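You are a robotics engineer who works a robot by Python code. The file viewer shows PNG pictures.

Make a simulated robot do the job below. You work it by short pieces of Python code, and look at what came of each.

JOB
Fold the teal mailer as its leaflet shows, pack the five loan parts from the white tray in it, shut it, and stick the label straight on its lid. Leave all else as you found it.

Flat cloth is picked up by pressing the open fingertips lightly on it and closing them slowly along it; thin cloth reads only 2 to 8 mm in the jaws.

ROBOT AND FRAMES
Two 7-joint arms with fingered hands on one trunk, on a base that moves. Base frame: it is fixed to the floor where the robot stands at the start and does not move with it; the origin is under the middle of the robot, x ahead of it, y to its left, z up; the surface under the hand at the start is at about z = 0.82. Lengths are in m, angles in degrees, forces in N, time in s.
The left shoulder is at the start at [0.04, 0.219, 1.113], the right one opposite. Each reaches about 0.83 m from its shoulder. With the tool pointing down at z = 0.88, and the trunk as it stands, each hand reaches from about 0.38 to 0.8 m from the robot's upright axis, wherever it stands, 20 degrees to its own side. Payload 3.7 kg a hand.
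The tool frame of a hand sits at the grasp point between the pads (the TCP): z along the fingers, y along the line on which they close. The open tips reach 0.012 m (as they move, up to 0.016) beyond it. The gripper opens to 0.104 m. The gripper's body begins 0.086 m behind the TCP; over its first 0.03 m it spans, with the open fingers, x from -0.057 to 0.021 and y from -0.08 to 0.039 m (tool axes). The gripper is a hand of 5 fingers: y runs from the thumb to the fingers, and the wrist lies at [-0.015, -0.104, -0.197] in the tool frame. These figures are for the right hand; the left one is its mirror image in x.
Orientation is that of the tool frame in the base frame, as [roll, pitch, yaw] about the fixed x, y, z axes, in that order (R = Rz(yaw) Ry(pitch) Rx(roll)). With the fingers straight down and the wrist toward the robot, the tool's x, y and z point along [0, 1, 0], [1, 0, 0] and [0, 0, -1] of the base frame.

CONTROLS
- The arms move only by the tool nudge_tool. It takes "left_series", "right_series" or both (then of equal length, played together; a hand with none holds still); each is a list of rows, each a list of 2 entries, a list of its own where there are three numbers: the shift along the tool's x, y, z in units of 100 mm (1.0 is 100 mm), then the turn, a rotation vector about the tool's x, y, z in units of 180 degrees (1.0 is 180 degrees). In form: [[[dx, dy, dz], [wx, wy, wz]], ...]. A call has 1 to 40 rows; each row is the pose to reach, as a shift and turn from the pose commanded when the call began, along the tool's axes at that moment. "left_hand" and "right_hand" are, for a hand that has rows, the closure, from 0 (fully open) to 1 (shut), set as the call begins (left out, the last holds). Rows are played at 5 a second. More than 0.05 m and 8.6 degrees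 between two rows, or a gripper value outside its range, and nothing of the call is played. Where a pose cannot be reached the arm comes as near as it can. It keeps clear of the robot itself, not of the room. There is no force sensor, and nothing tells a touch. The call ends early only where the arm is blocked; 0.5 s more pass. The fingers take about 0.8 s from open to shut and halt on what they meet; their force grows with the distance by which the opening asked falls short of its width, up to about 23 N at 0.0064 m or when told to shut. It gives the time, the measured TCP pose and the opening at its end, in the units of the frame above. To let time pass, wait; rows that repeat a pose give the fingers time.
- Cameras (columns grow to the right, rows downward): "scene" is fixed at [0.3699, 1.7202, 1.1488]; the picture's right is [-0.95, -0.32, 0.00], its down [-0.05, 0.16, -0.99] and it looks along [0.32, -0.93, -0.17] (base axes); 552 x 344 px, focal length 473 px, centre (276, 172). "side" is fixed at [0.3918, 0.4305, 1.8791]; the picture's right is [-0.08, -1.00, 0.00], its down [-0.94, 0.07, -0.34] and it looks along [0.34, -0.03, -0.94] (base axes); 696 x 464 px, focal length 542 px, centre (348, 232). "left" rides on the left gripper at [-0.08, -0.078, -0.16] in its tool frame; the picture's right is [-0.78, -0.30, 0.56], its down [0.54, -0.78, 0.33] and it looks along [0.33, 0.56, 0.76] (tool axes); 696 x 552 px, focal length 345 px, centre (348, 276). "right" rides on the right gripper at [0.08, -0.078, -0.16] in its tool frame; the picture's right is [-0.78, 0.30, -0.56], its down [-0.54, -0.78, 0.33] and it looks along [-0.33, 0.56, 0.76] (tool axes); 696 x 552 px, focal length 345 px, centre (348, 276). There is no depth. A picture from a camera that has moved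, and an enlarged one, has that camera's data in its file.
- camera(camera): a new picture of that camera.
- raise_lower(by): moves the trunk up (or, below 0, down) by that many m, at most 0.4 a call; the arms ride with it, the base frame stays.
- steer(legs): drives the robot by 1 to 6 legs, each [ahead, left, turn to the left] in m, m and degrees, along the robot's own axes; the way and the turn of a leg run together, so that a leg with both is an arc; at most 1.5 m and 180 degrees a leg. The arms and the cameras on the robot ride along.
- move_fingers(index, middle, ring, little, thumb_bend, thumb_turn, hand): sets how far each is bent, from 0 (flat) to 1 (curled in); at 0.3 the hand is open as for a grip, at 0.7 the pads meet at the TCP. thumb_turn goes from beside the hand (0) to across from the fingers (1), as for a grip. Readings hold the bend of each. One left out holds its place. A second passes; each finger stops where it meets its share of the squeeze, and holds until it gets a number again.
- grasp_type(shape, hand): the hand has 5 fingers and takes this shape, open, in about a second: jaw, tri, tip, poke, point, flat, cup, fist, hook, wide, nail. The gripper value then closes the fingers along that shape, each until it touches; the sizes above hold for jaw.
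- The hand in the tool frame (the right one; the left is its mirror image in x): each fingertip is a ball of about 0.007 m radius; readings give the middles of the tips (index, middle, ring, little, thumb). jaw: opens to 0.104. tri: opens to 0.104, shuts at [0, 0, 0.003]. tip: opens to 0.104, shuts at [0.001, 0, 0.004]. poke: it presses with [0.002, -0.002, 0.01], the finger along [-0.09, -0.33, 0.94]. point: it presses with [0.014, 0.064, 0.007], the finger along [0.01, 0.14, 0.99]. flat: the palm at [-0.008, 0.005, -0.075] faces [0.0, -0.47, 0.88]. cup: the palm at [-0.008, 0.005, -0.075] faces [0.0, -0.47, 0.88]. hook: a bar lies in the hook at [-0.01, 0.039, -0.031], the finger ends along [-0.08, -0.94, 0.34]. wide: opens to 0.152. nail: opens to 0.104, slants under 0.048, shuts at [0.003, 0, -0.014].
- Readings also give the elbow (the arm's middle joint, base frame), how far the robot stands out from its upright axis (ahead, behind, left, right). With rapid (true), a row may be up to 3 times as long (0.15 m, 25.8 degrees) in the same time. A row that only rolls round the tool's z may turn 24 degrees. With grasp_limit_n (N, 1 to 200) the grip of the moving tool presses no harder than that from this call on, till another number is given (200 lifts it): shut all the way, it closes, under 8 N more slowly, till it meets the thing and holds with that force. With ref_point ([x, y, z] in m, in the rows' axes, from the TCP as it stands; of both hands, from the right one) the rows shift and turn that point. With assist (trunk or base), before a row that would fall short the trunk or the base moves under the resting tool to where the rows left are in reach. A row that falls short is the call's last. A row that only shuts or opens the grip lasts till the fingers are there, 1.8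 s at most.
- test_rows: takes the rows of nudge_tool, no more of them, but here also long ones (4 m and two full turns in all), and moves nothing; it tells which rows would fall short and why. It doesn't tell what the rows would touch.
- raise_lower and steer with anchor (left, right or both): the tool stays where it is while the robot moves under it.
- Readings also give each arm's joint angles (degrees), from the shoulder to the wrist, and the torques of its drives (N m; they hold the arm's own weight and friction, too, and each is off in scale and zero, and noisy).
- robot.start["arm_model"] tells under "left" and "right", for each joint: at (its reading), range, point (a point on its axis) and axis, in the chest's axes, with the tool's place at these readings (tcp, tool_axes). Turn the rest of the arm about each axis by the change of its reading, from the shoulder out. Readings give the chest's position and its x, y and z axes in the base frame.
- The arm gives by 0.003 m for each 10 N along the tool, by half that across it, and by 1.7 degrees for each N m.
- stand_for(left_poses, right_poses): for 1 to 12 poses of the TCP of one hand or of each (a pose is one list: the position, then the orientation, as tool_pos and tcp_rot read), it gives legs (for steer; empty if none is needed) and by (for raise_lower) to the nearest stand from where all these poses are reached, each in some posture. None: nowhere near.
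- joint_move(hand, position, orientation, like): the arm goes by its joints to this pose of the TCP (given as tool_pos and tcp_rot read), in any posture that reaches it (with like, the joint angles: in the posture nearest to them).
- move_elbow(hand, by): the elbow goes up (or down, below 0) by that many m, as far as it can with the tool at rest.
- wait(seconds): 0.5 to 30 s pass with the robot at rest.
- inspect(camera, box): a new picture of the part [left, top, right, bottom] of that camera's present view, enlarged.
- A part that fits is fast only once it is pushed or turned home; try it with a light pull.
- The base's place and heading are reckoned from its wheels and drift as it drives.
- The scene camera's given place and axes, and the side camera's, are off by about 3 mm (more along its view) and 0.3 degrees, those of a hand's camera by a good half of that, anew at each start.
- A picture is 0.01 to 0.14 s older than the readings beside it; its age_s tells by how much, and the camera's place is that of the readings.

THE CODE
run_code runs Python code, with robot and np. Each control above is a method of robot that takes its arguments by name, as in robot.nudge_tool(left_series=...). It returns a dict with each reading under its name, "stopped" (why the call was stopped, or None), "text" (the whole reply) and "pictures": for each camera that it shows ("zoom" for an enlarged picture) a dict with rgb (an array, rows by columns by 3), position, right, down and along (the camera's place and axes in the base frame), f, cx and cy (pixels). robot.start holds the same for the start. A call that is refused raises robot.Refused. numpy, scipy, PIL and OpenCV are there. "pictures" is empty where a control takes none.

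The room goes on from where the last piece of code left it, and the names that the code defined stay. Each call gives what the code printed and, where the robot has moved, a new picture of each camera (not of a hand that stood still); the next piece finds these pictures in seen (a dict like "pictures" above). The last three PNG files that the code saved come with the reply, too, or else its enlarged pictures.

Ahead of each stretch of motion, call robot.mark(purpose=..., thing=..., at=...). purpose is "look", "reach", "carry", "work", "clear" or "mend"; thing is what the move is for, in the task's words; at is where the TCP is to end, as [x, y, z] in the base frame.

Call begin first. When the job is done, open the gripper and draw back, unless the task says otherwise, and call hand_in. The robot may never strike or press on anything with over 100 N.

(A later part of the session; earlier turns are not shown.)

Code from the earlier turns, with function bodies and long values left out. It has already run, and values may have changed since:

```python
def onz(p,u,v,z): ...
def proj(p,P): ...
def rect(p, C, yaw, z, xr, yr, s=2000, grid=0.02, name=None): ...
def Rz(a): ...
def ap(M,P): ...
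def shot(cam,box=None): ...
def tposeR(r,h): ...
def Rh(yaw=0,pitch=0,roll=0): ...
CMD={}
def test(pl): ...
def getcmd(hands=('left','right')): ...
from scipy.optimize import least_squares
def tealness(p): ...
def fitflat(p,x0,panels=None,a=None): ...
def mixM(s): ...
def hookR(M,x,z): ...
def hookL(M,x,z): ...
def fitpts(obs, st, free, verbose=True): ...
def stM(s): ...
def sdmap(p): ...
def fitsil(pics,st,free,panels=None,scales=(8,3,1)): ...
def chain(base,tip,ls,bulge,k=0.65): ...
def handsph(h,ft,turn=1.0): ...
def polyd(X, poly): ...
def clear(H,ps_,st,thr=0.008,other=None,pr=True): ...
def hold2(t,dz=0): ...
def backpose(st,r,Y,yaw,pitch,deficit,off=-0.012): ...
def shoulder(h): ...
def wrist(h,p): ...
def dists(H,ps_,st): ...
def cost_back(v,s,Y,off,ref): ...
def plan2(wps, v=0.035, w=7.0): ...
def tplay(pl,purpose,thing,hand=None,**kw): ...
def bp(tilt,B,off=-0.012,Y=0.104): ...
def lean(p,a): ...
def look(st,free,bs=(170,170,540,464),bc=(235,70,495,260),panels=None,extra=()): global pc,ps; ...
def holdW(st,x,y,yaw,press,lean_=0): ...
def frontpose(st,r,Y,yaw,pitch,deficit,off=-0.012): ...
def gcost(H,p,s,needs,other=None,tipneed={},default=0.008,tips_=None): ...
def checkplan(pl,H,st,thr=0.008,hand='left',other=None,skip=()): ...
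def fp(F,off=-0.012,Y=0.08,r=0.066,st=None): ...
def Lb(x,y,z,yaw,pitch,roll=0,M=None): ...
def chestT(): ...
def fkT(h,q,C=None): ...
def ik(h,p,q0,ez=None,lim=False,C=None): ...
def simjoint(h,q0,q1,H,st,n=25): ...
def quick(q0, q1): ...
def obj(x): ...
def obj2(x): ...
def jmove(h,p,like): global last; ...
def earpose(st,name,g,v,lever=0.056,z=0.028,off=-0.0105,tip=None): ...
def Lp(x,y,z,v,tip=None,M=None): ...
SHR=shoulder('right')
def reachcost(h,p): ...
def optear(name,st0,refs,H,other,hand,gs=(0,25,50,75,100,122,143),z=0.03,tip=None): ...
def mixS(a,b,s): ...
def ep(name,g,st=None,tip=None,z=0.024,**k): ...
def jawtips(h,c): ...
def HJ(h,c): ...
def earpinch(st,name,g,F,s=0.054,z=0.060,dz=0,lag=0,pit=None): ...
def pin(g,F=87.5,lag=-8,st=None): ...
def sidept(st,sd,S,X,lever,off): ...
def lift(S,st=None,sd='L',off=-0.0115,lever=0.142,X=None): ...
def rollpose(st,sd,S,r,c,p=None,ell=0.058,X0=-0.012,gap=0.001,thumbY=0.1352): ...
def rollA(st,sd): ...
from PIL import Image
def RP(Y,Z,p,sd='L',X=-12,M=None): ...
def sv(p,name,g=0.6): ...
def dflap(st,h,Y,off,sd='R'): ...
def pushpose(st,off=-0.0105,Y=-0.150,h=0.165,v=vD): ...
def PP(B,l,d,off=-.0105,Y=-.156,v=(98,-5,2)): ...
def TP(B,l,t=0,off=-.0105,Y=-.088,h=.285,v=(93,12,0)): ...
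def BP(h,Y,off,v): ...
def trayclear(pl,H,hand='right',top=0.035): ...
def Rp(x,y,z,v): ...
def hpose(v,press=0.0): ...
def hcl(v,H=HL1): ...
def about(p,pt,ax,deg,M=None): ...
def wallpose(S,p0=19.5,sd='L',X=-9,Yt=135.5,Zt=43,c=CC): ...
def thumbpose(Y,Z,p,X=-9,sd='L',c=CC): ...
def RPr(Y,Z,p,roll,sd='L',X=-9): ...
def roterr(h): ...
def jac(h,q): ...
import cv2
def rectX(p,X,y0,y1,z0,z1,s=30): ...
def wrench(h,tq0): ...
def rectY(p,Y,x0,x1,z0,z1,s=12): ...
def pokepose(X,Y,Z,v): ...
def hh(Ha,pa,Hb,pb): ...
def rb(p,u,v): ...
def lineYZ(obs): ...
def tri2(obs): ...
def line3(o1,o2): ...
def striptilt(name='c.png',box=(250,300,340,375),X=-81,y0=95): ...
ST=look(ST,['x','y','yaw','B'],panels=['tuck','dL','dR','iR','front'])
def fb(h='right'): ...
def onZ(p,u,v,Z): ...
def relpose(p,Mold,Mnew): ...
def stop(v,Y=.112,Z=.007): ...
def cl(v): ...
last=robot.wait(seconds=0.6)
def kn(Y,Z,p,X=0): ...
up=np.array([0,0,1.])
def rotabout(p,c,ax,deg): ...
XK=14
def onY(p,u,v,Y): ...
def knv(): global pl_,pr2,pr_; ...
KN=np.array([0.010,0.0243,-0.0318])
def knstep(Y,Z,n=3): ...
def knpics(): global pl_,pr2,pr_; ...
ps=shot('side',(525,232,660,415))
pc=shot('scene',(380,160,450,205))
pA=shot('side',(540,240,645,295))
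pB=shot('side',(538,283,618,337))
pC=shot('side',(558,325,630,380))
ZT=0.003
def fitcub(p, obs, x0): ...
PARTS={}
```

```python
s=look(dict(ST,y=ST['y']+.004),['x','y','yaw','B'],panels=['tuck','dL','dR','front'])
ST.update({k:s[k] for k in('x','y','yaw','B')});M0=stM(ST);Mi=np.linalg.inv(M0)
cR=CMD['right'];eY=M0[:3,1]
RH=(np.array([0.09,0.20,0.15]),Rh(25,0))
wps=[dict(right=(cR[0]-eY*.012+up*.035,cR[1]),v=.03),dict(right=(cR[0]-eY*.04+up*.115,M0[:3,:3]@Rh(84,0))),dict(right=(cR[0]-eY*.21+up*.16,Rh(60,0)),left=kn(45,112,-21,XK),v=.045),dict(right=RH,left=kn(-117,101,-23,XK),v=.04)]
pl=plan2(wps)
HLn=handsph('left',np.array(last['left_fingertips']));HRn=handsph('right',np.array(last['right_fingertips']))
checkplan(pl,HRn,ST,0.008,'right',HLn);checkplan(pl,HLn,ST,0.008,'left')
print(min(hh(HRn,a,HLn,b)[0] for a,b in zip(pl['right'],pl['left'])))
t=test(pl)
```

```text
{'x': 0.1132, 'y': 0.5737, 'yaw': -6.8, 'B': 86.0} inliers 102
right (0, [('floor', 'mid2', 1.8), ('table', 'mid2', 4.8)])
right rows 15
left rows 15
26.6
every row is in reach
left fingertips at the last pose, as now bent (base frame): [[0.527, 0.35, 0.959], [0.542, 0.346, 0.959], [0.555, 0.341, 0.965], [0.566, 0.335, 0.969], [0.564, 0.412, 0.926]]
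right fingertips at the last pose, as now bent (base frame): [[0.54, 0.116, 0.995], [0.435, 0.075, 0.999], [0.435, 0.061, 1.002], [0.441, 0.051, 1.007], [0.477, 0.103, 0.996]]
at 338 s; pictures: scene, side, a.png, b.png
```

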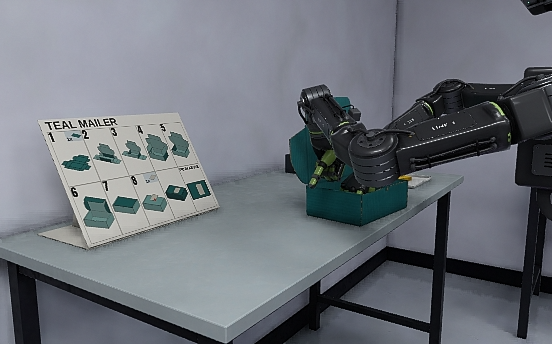

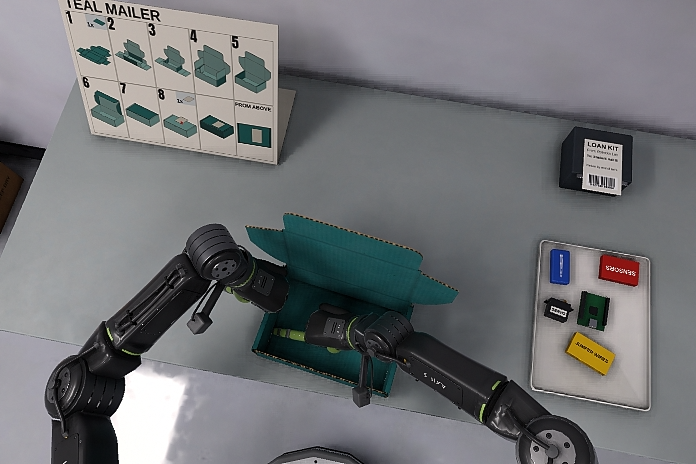

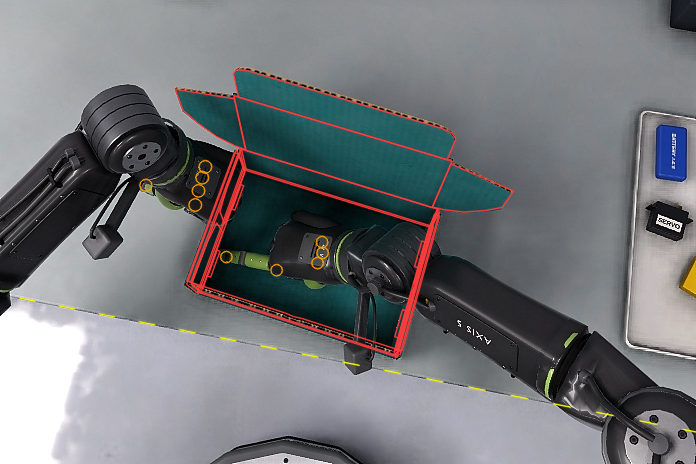

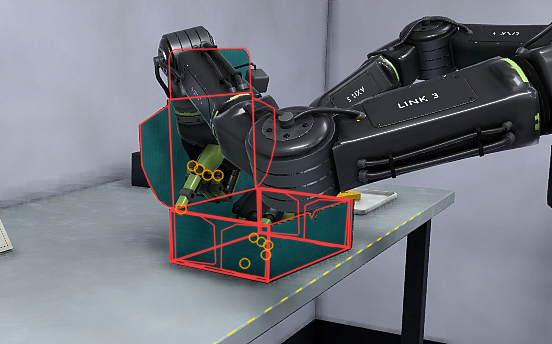

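```python
wps[2]['left']=kn(70,112,-21,XK)
pl=plan2(wps);print(min(hh(HRn,a,HLn,b)[0] for a,b in zip(pl['right'],pl['left'])))
r=tplay(pl,'reach','top strip of the right wall','left')
pl_=shot('left',(230,110,560,400));sv(pl_,'a.png',.45)
pr_=shot('right');sv(pr_,'b.png',.6)
ps=shot('side',(245,275,435,405));sv(ps,'c.png',.5)
```

```text
26.6
left TCP [105.4 491.7  82.9] err [-2.   0.2 -1.3] rot err 0.1 gap 0.0651 q [76.0, 0.7, -65.0, 68.5, 74.9, -95.1, -33.6] elbow [-30. 752. 233.]
right TCP [ 89.  201.6 150.4] err [-1.   1.6  0.4] rot err 0.2 gap 0.0499 q [37.6, 41.8, 4.3, 107.6, -120.2, 106.2, 172.7] elbow [-186.  117.  126.]
at 344 s; pictures: scene, right, left, side, a.png, b.png, c.png
```

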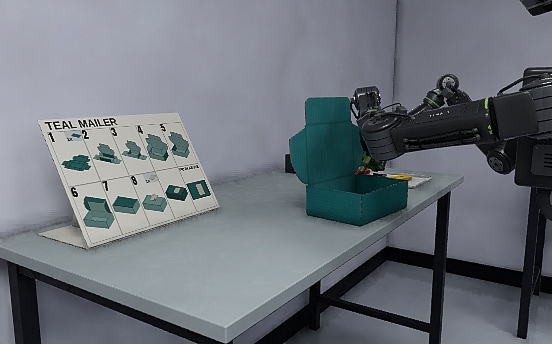

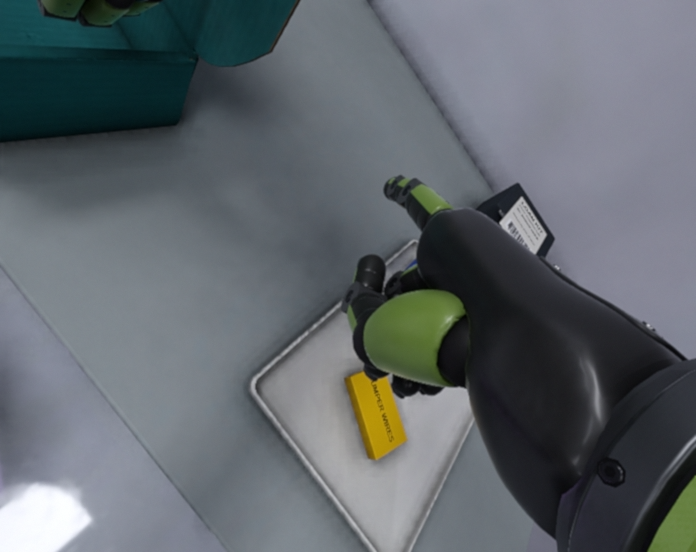

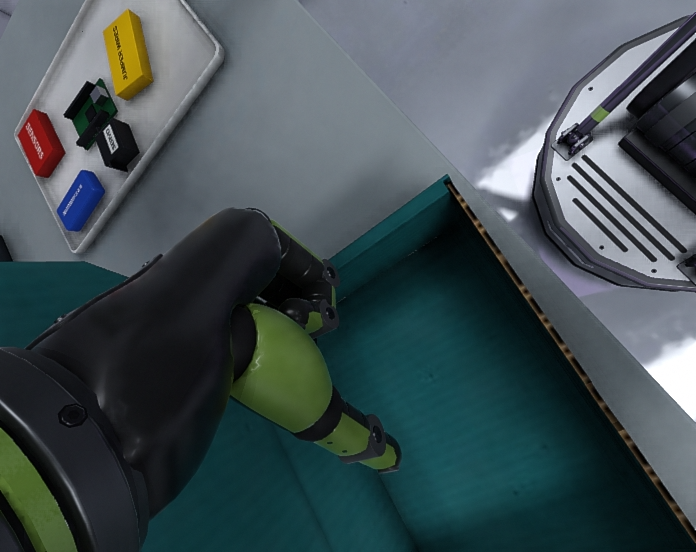

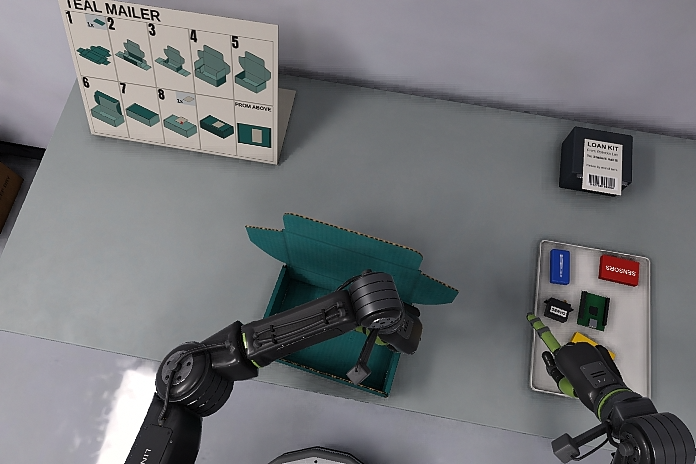

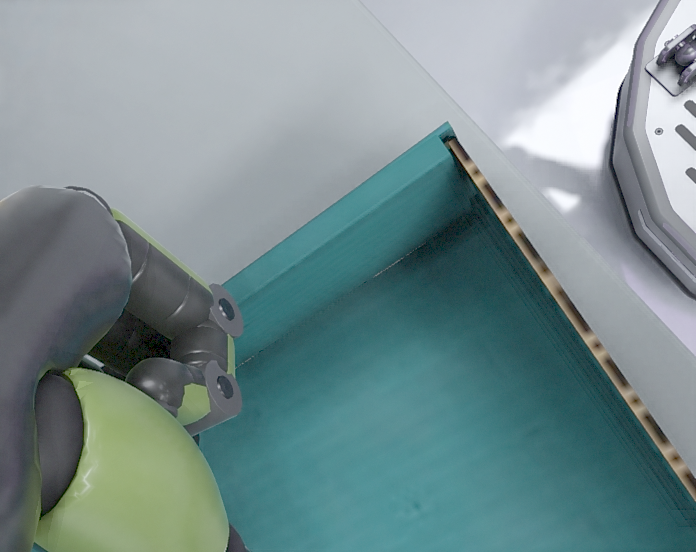

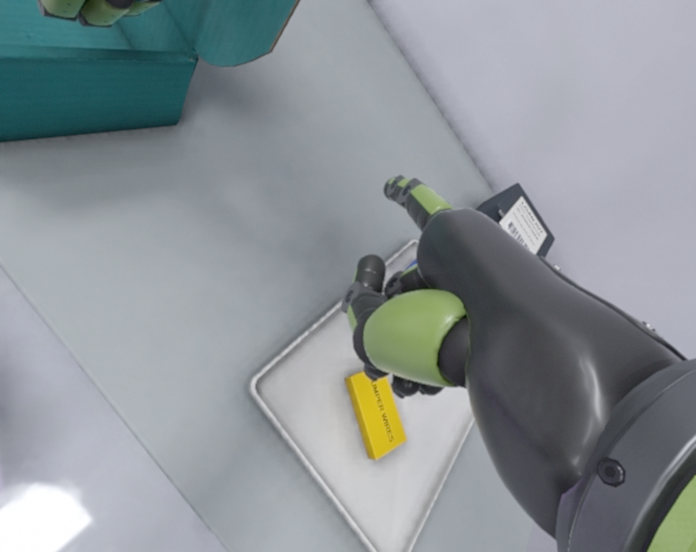

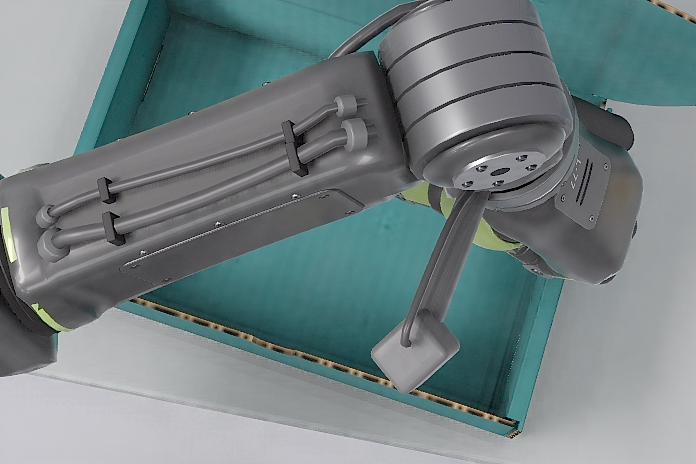

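```python
pl_=shot('left',(325,160,475,310));sv(pl_,'a.png',.4)
PL_,RL_=tposeR(last,'left');print(ap(Mi,PL_+RL_@KN)*1e3,ap(Mi,pl_['position'])*1e3)
im=((pl_['rgb']/255.)**.4*255).astype(np.uint8).copy()
for Y,Z,c in((-127.3,77,(255,0,0)),(-118.3,77.5,(255,255,0)),(-117,0,(255,0,255))):
    for X in np.linspace(-79,0,9):
        u=proj(pl_,ap(M0,np.array([X,Y,Z])/1e3));cv2.circle(im,(int(u[0]),int(u[1])),2,c,-1)
Image.fromarray(im).save('b.png')
```

```text
[  11.8611 -117.0603   99.6947] [-76.9279 -72.9836 257.4   ]
at 344 s; pictures: a.png, b.png
```

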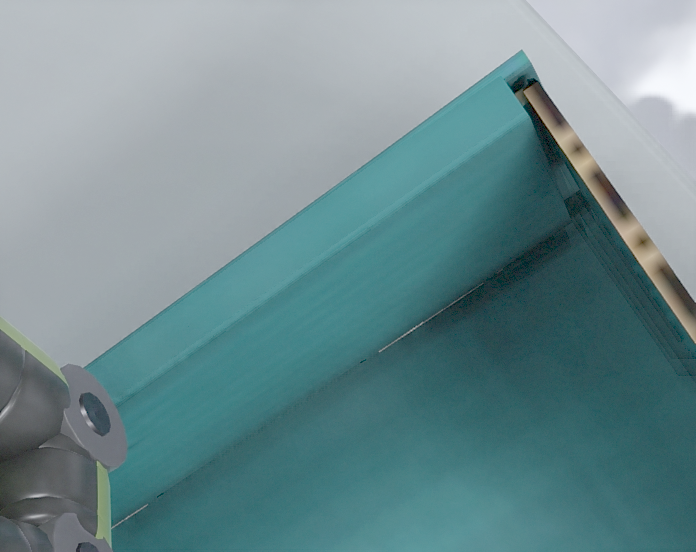

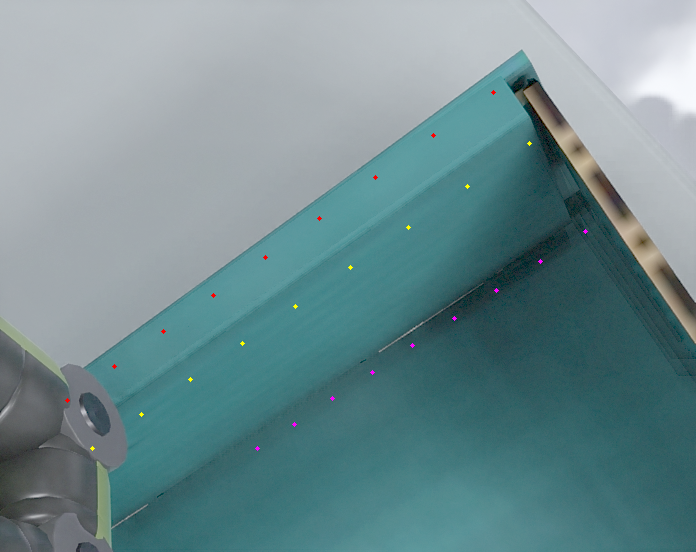

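```python
tq0L=np.array(last['left_joint torques'])
pl=plan2([dict(left=kn(-121,90,-23,XK),n=2),dict(left=kn(-122.5,76,-23,XK),n=2),dict(left=kn(-124.5,64,-23,XK),n=3)])
r=tplay(pl,'work','top strip of the right wall','left');print(last['left_fingertips'],wrench('left',tq0L))
P,R=tposeR(last,'left');print('KN',(ap(Mi,P+R@KN)*1e3).round(1))
pl_=shot('left',(325,160,475,310));sv(pl_,'a.png',.4)
pr_=shot('right',(0,0,210,140));sv(pr_,'b.png',.45)
```

```text
left TCP [105.9 479.2  61.6] err [-0.7 -4.9 14.4] rot err 2.9 gap 0.0653 q [73.5, -0.1, -65.2, 67.3, 73.2, -90.9, -35.2] elbow [-31. 747. 219.]
[[-0.0051, -0.006, -0.0577], [0.0088, -0.009, -0.0613], [0.024, -0.0086, -0.063], [0.0357, -0.0099, -0.0668], [0.0058, -0.0586, 0.0012]] (array([  6.6,  -6.3, -35.6]), array([ 1.75,  1.1 , -0.1 ]))
KN [  13.2 -128.5   80.2]
at 346 s; pictures: scene, left, side, a.png, b.png
```

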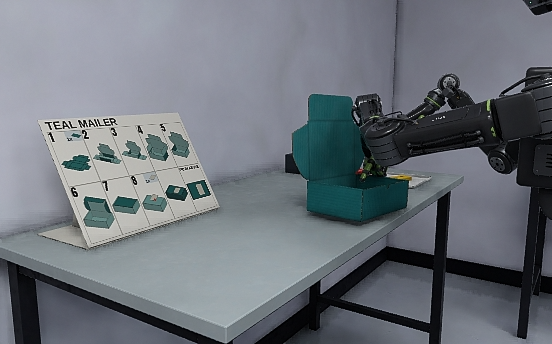

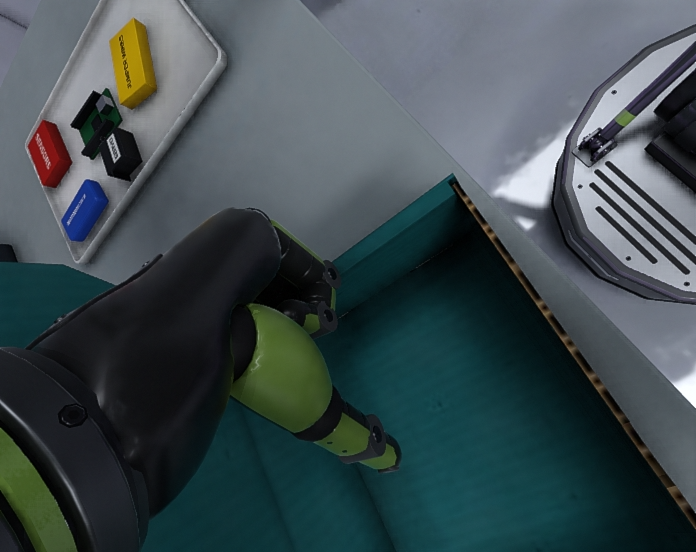

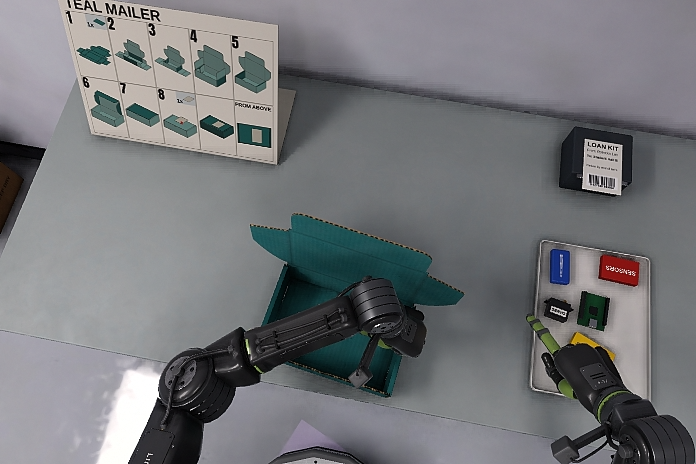

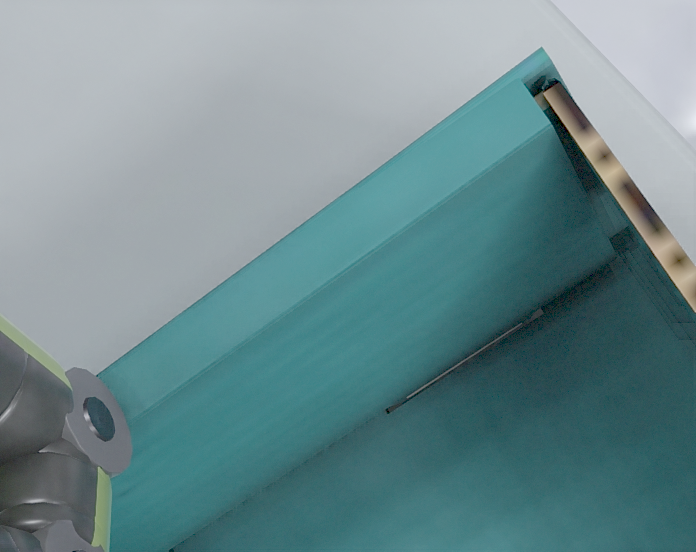

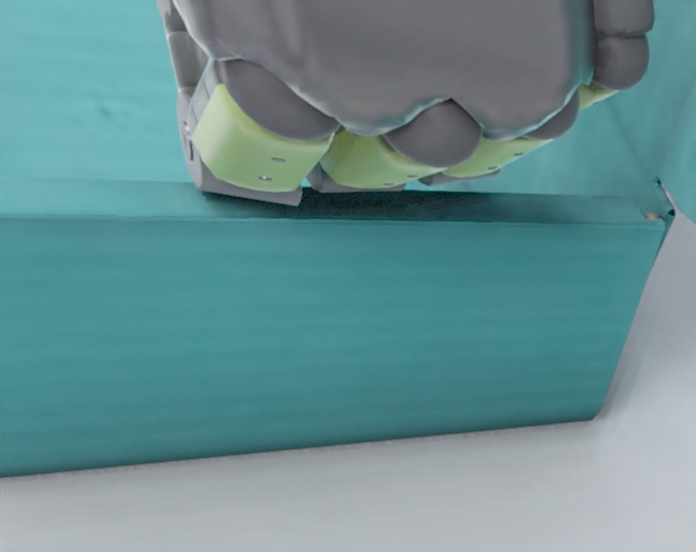

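```python
def kn2(Y,Z,roll,X=XK):
    p=kn(Y,Z,-23,X);return rotabout(p,p[0]+p[1]@KN,M0[:3,1],roll)
pl=plan2([dict(left=kn2(-117,65,6),n=3)])
r=tplay(pl,'work','top strip of the right wall','left');print(last['left_fingertips'],wrench('left',tq0L))
P,R=tposeR(last,'left');print('KN',(ap(Mi,P+R@KN)*1e3).round(1))
pl_=shot('left',(325,160,475,310));sv(pl_,'a.png',.4)
pr_=shot('right',(0,0,210,140));sv(pr_,'b.png',.45)
```

```text
left TCP [106.3 491.9  48.2] err [ 0.9  0.1 -1.2] rot err 0.2 gap 0.065 q [75.2, -1.3, -68.5, 59.5, 79.4, -93.2, -38.0] elbow [-33. 740. 224.]
[[-0.0052, -0.0065, -0.0582], [0.0084, -0.0071, -0.0587], [0.024, -0.0086, -0.063], [0.0357, -0.0099, -0.0668], [0.0058, -0.0586, 0.0012]] (array([-1.3,  0.5,  0.4]), array([ 0.1 , -0.21,  0.01]))
KN [  14.9 -116.8   63.7]
at 348 s; pictures: scene, left, side, a.png, b.png
```

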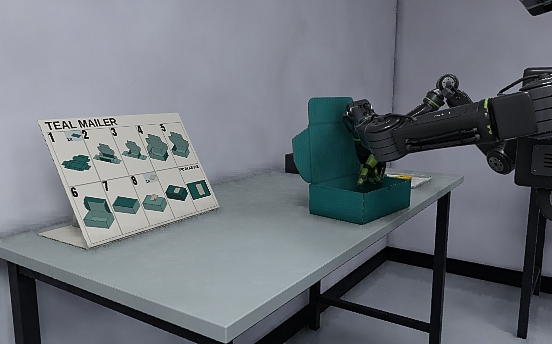

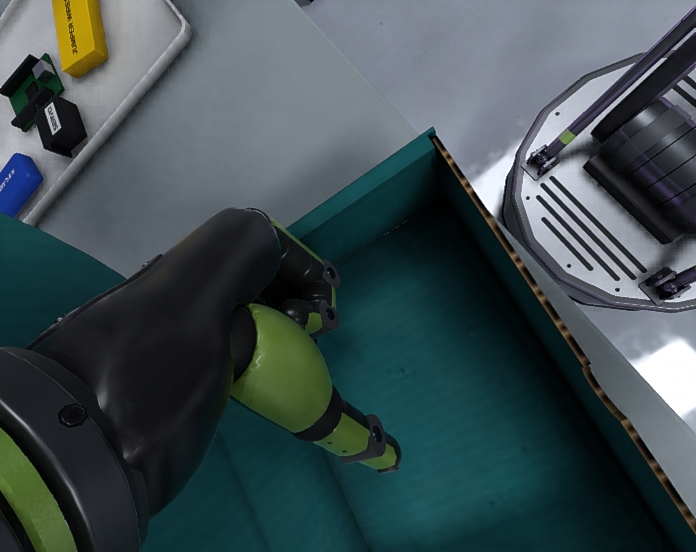

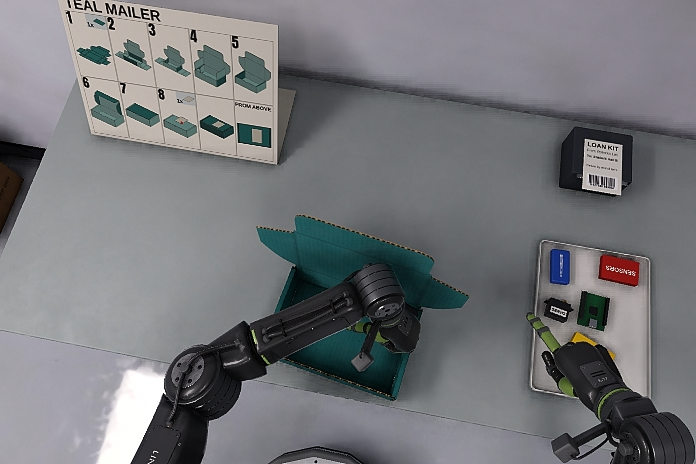

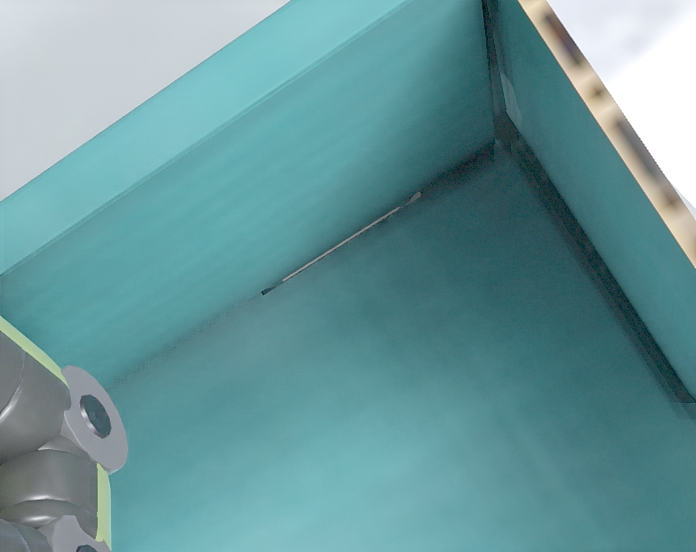

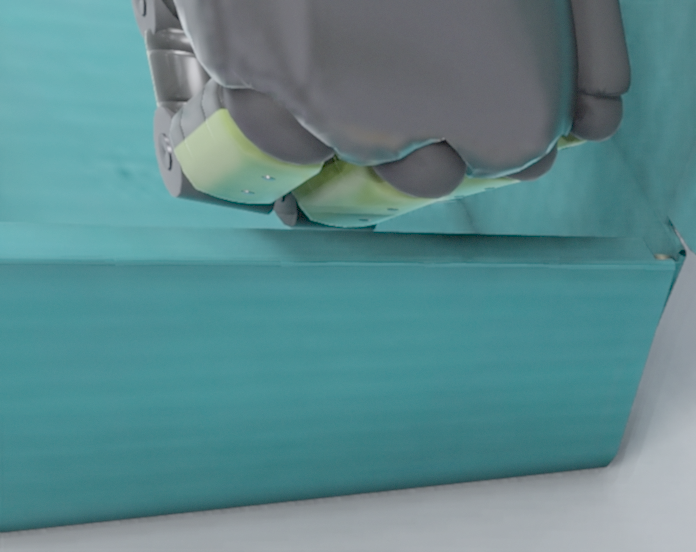

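```python
s=look(dict(ST,y=ST['y']-.018,yaw=-9),['x','y','yaw','B'],panels=['tuck','dL','dR','front'])
Mprev=M0.copy()
ST.update({k:s[k] for k in('x','y','yaw','B')});M0=stM(ST);Mi=np.linalg.inv(M0)
print(ap(Mi,CMD['left'][0]+CMD['left'][1]@KN)*1e3)
pl=plan2([dict(left=kn2(-106,92,6),v=.025),dict(left=kn2(-121.5,96,6),v=.012)])
r=tplay(pl,'mend','top strip of the right wall','left')
def ridgeR():
    global pl_,pr_
    pl_=shot('left',(325,160,475,310));PL_,RL_=tposeR(last,'left');print('KN',(ap(Mi,PL_+RL_@KN)*1e3).round(1))
    im=((pl_['rgb']/255.)**.4*255).astype(np.uint8).copy()
    for Y,Z,c in((-127.3,77,(255,0,0)),(-118.3,77.5,(255,255,0)),(-117,0,(255,0,255))):
        for X in np.linspace(-79,0,9):
            u=proj(pl_,ap(M0,np.array([X,Y,Z])/1e3));cv2.circle(im,(int(u[0]),int(u[1])),2,c,-1)
    Image.fromarray(im).save('a.png')
    pr_=shot('right',(0,0,210,140));sv(pr_,'b.png',.45)
ridgeR()
```

```text
{'x': 0.1115, 'y': 0.5582, 'yaw': -8.0, 'B': 85.9} inliers 116
[  16.0394 -101.176    65.    ]
left TCP [101.3 474.2  79. ] err [-0.1  2.1 -1.4] rot err 0.5 gap 0.065 q [82.7, -3.4, -75.5, 57.0, 89.0, -90.9, -37.0] elbow [-27. 729. 262.]
KN [  14.  -119.4   94.6]
at 349 s; pictures: scene, left, side, a.png, b.png
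```

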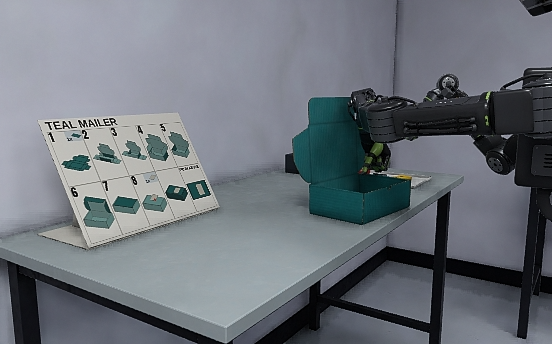

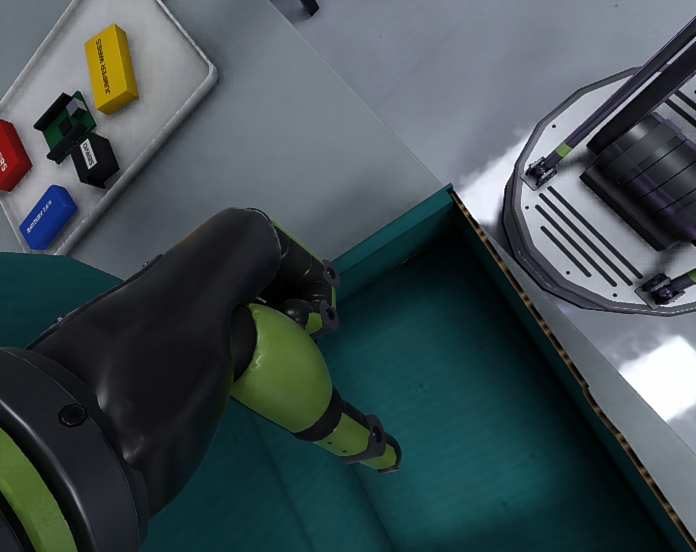

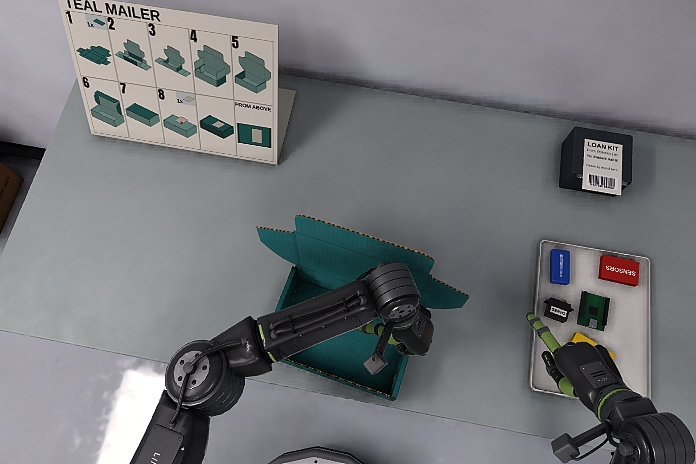

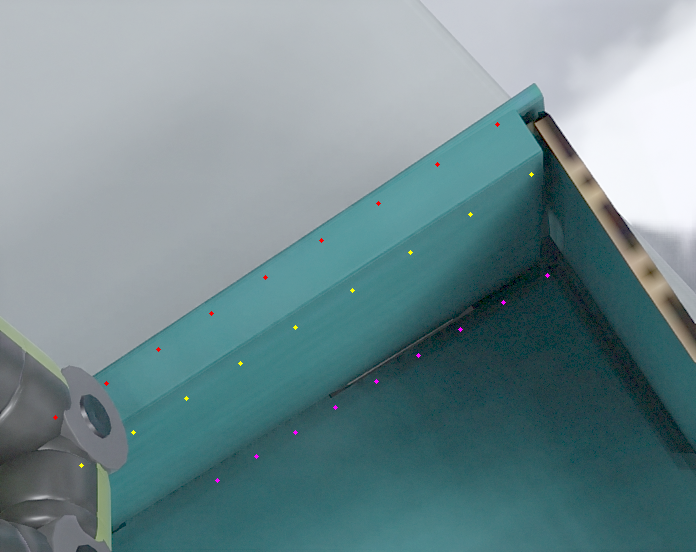

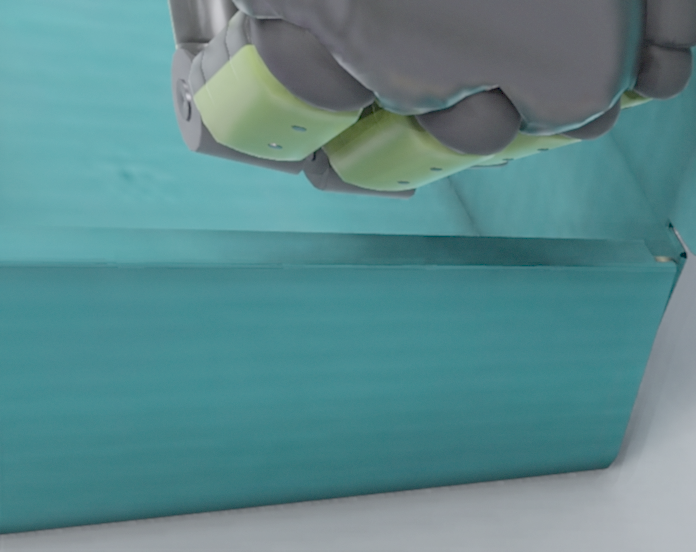

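```python
tq0L=np.array(last['left_joint torques'])
pl=plan2([dict(left=kn2(-122.3,89,6),n=1.5),dict(left=kn2(-122.3,74,6),n=3)])
r=tplay(pl,'work','top strip of the right wall','left');print(last['left_fingertips'],wrench('left',tq0L));ridgeR()
```

```text
left TCP [101.9 469.1  67.3] err [ 0.6 -2.3  8.9] rot err 1.6 gap 0.065 q [84.3, -2.6, -82.2, 56.9, 94.6, -84.7, -38.0] elbow [-26. 733. 275.]
[[-0.0052, -0.0065, -0.0582], [0.01, -0.0082, -0.0593], [0.024, -0.0086, -0.063], [0.0357, -0.0099, -0.0668], [0.0058, -0.0586, 0.0012]] (array([ -1.3,   1. , -23.1]), array([-0.21, -0.14,  0.23]))
KN [  14.9 -123.9   83.9]
at 351 s; pictures: scene, left, side, a.png, b.png
```

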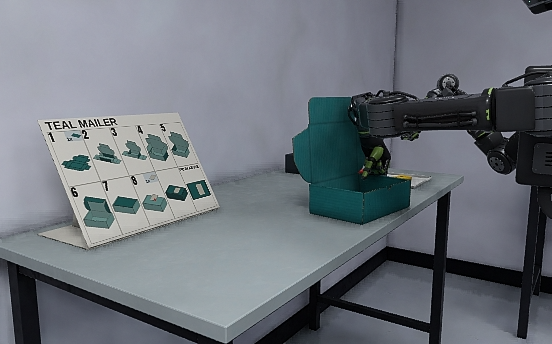

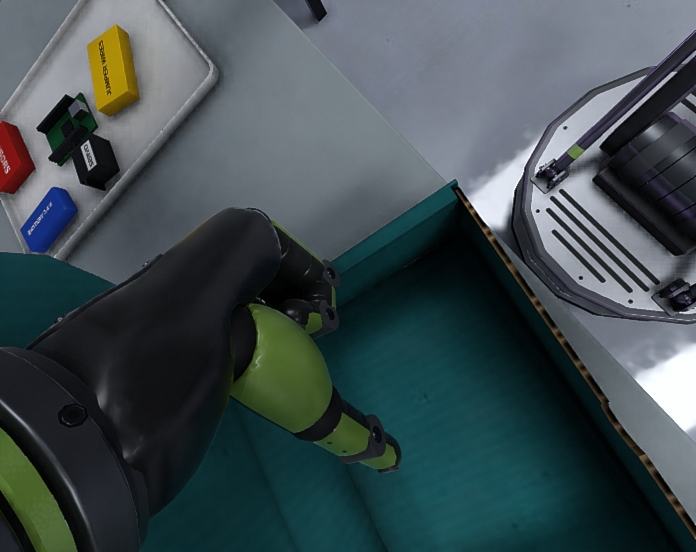

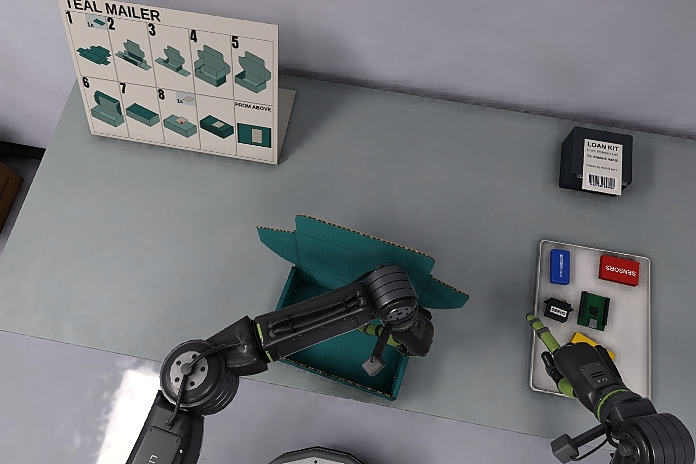

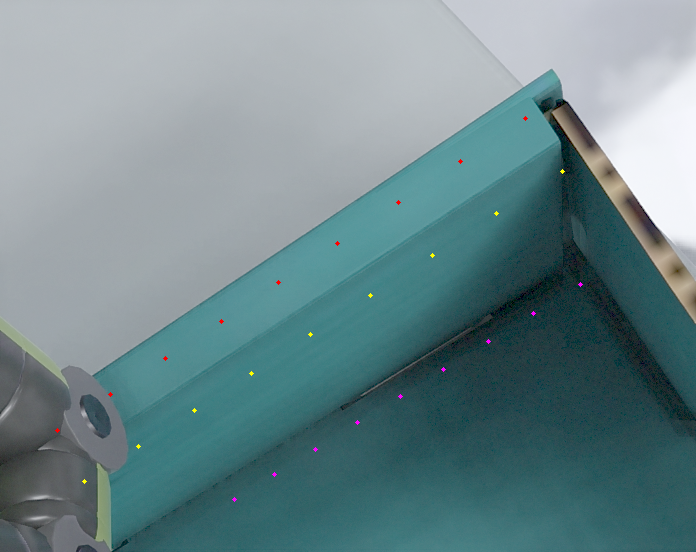

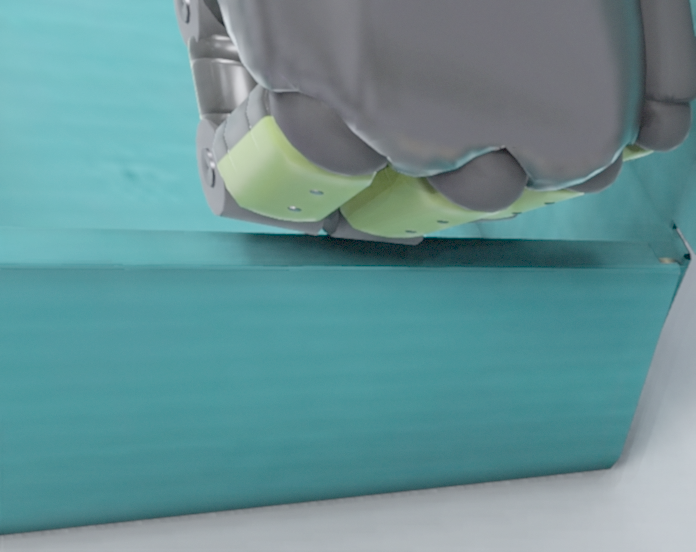

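```python
pl=plan2([dict(left=kn2(-122.5,62,7),n=3)])
r=tplay(pl,'work','top strip of the right wall','left');print(last['left_fingertips'],wrench('left',tq0L));ridgeR()
```

```text
left TCP [100.1 464.9  63.4] err [-0.8 -6.2 16.8] rot err 2.8 gap 0.065 q [83.5, -3.0, -81.8, 56.0, 94.7, -84.2, -39.0] elbow [-25. 730. 269.]
[[-0.0052, -0.0065, -0.0582], [0.0079, -0.0074, -0.0652], [0.024, -0.0086, -0.063], [0.0357, -0.0099, -0.0668], [0.0058, -0.0586, 0.0012]] (array([  0.5,   3.8, -37.8]), array([0.57, 0.28, 0.21]))
KN [  13.5 -128.    80.6]
at 352 s; pictures: scene, left, side, a.png, b.png
```

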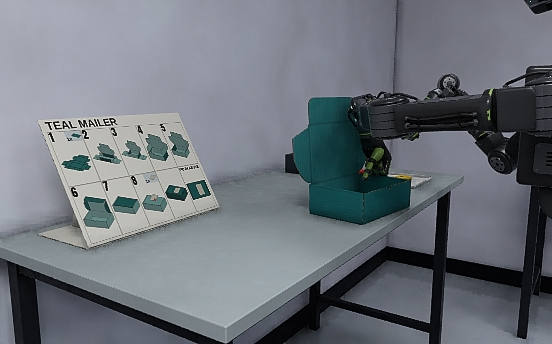

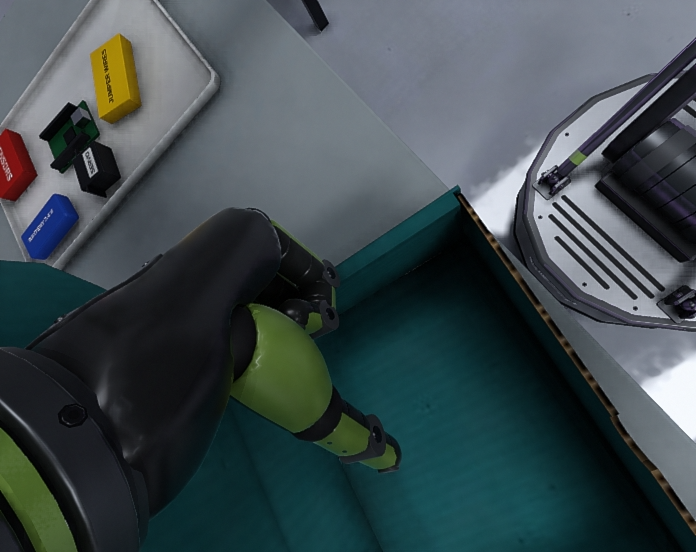

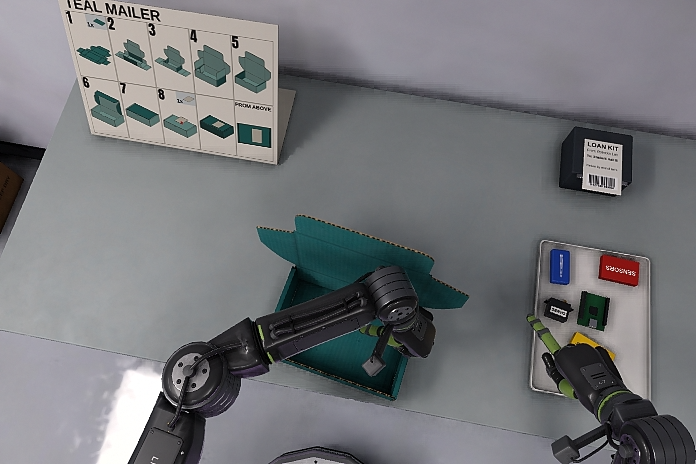

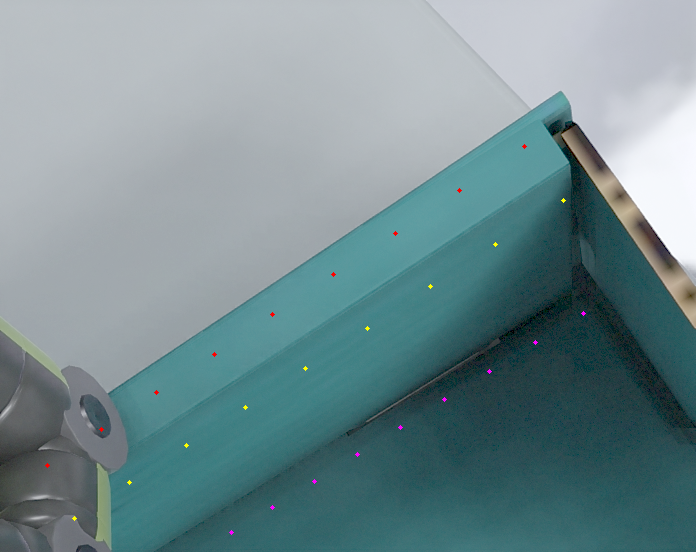

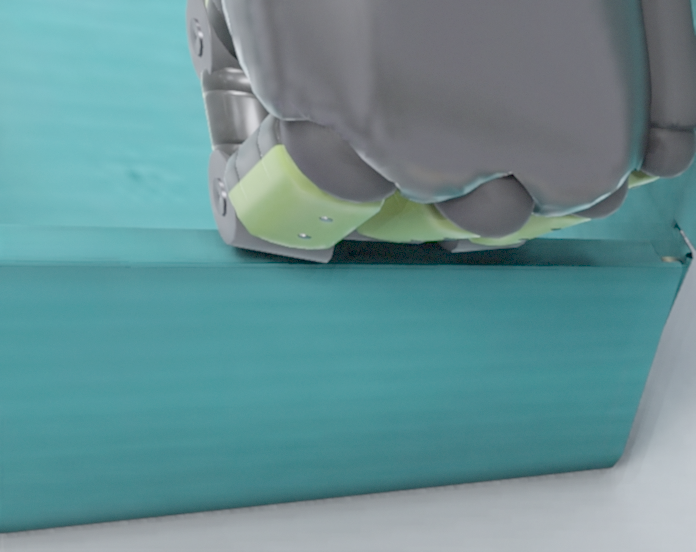

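```python
p1=shot('right',(150,50,215,100));sv(p1,'a.png',.45)
pl=plan2([dict(left=kn2(-122.5,57,10),n=2),dict(left=kn2(-122.5,57,10),n=1)])
r=tplay(pl,'work','top strip of the right wall','left');print(last['left_fingertips'],wrench('left',tq0L))
p2=shot('right',(150,50,215,100));sv(p2,'b.png',.45)
pl=plan2([dict(left=kn2(-122.5,88,8),n=3),dict(left=kn2(-105,112,4),v=.03),dict(left=kn2(10,118,0),v=.045)])
r=tplay(pl,'clear','right side wall of the mailer','left')
p3=shot('right',(150,50,215,100))
Image.fromarray(np.vstack([((q['rgb'][100:400]/255.)**.45*255).astype(np.uint8) for q in(p1,p2,p3)])).save('a.png')
pl_=shot('left');u=proj(pl_,ap(M0,[-.043,-.118,0]));print(u)
pl_=shot('left',(u[0]-40,u[1]-32,u[0]+40,u[1]+32));sv(pl_,'b.png',.4)
```

```text
left TCP [ 98.6 463.1  64.3] err [-1.4 -8.2 22. ] rot err 3.9 gap 0.0646 q [83.2, -4.5, -81.2, 52.4, 95.8, -85.5, -41.4] elbow [-28. 721. 266.]
[[-0.0071, -0.0055, -0.056], [0.0069, -0.0072, -0.0644], [0.0229, -0.0089, -0.0646], [0.0357, -0.0099, -0.0668], [0.0058, -0.0586, 0.0012]] (array([  7.2,  -0.2, -45.1]), array([1.13, 1.61, 0.12]))
left TCP [120.2 601.5  99.4] err [-1.6 -0.5 -1.8] rot err 0.2 gap 0.0652 q [87.9, 20.3, -82.5, 78.3, 95.7, -85.4, -39.8] elbow [-34. 855. 291.]
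[343.932  130.7694]
at 356 s; pictures: scene, left, side, a.png, b.png
```

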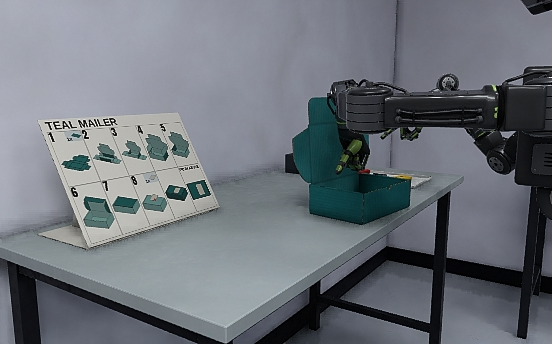

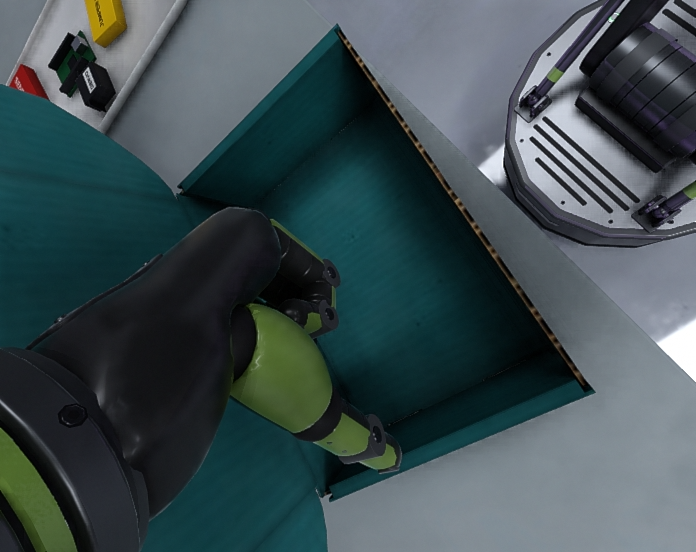

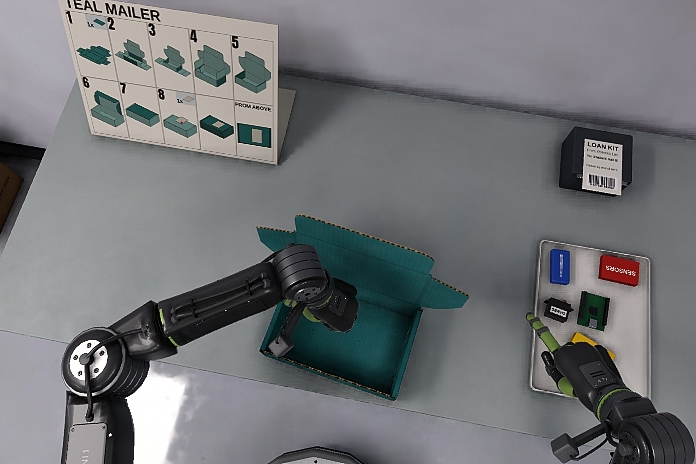

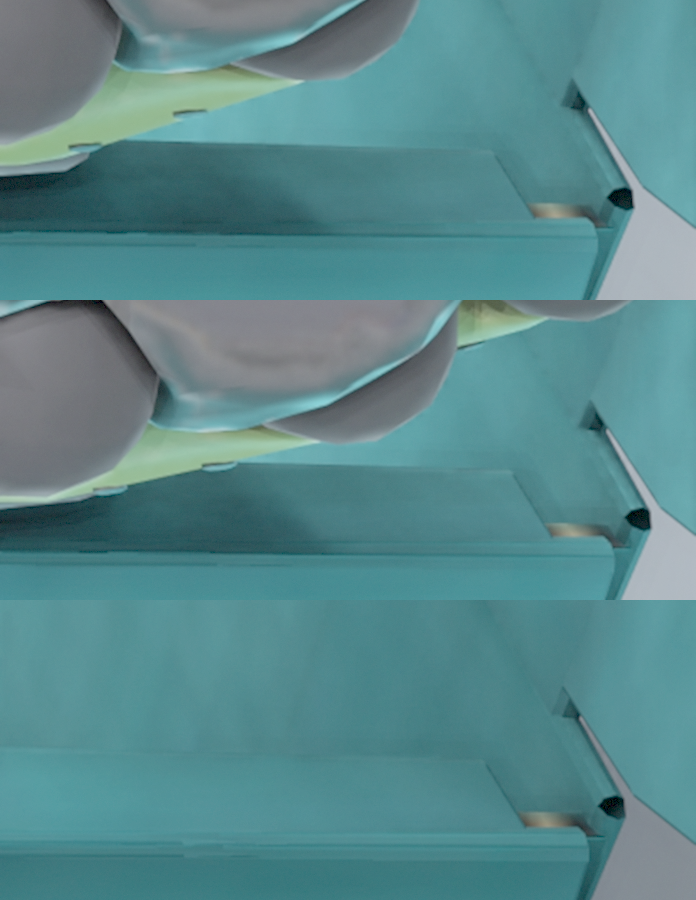

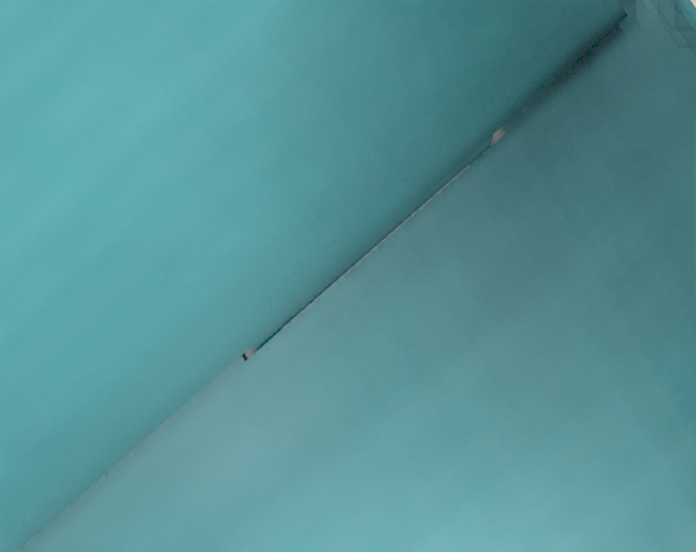

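```python
s=look(ST,['x','y','yaw','B'],panels=['tuck','dL','dR','front'])
ST.update({k:s[k] for k in('x','y','yaw','B')});M0=stM(ST);Mi=np.linalg.inv(M0)
def Cshift(dx,dy,dz=0):
    C=chestT().copy();C[:3,3]+=[dx,dy,dz];return C
tests={'wires':(np.array([.166,.089,.014]),Rh(-22,0,0)),'servo':(np.array([.238,.158,.016]),Rh(-11)),'batt':(np.array([.328,.156,.016]),Rh(92,0,12)),'board':(np.array([.2515,.085,.013]),Rh(84,0,5)),'sens':(np.array([.342,.039,.016]),Rh(87,0,12)),'place':(np.array([.13,.6,.016]),Rh(82,0,12)),'over':(np.array([.10,.45,.13]),Rh(82,0,12))}
print((Rh(90,0,12)@[0,0,1]).round(2),(Rh(90,0,-12)@[0,0,1]).round(2))
for d in((.12,-.2),(.10,-.18)):
  C=Cshift(*d);print(d)
  for k,p in tests.items():
    q,e,el=ik('right',p,[50,30,-38,80,80,-80,-20],lim=True,C=C);print(' ',k,q.round(),round(e,1),(el*1e3).round(),round(np.linalg.norm(wrist('right',p)-SHR-[*d,0]),3))
```

```text
{'x': 0.1117, 'y': 0.5582, 'yaw': -8.1, 'B': 85.9} inliers 109
[-0.21  0.   -0.98] [ 0.21 -0.   -0.98]
(0.12, -0.2)
  wires [  18.   34.  -20.  129.   13. -105.   51.] 0.0 [-124.  -47.   54.] 0.301
  servo [ 34.  29. -34. 114.  17. -98.  47.] 0.0 [-53. -16.  73.] 0.368
  batt [ 78.   8. -35.   8.  72. -98. -92.] 6.6 [ 90.  89. 253.] 0.623
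  board [ 52.  39. -35.  69.  89. -94. -66.] 0.0 [-13. -64. 156.] 0.527
  sens [ 78.  19. -27.   8.  64. -98. -97.] 27.0 [ 78.  31. 257.] 0.654
  place [ 57. -17. -60.  62.  63. -72. -15.] 0.0 [ 33. 236. 146.] 0.542
  over [ 61.   6. -52. 101.  76. -89.   1.] 0.0 [ 61. 108. 157.] 0.423
(0.1, -0.18)
  wires [  20.   36.  -19.  125.   16. -101.   49.] 0.0 [-140.  -37.   63.] 0.321
  servo [ 35.  30. -32. 110.  19. -95.  45.] 0.0 [-69.  -5.  82.] 0.387
  batt [ 79.  10. -31.   8.  67. -96. -93.] 21.5 [ 69. 100. 255.] 0.646
  board [ 56.  37. -36.  60.  88. -95. -72.] 0.0 [-18. -35. 168.] 0.552
  sens [ 79.  20. -36.   8.  73. -95. -98.] 43.7 [ 56.  44. 259.] 0.679
  place [ 58. -15. -59.  62.  65. -73. -18.] 0.0 [ 19. 244. 148.] 0.544
  over [ 61.   8. -50.  99.  78. -90.  -3.] 0.0 [ 41. 114. 160.] 0.431
at 356 s; pictures: a.png, b.png
```

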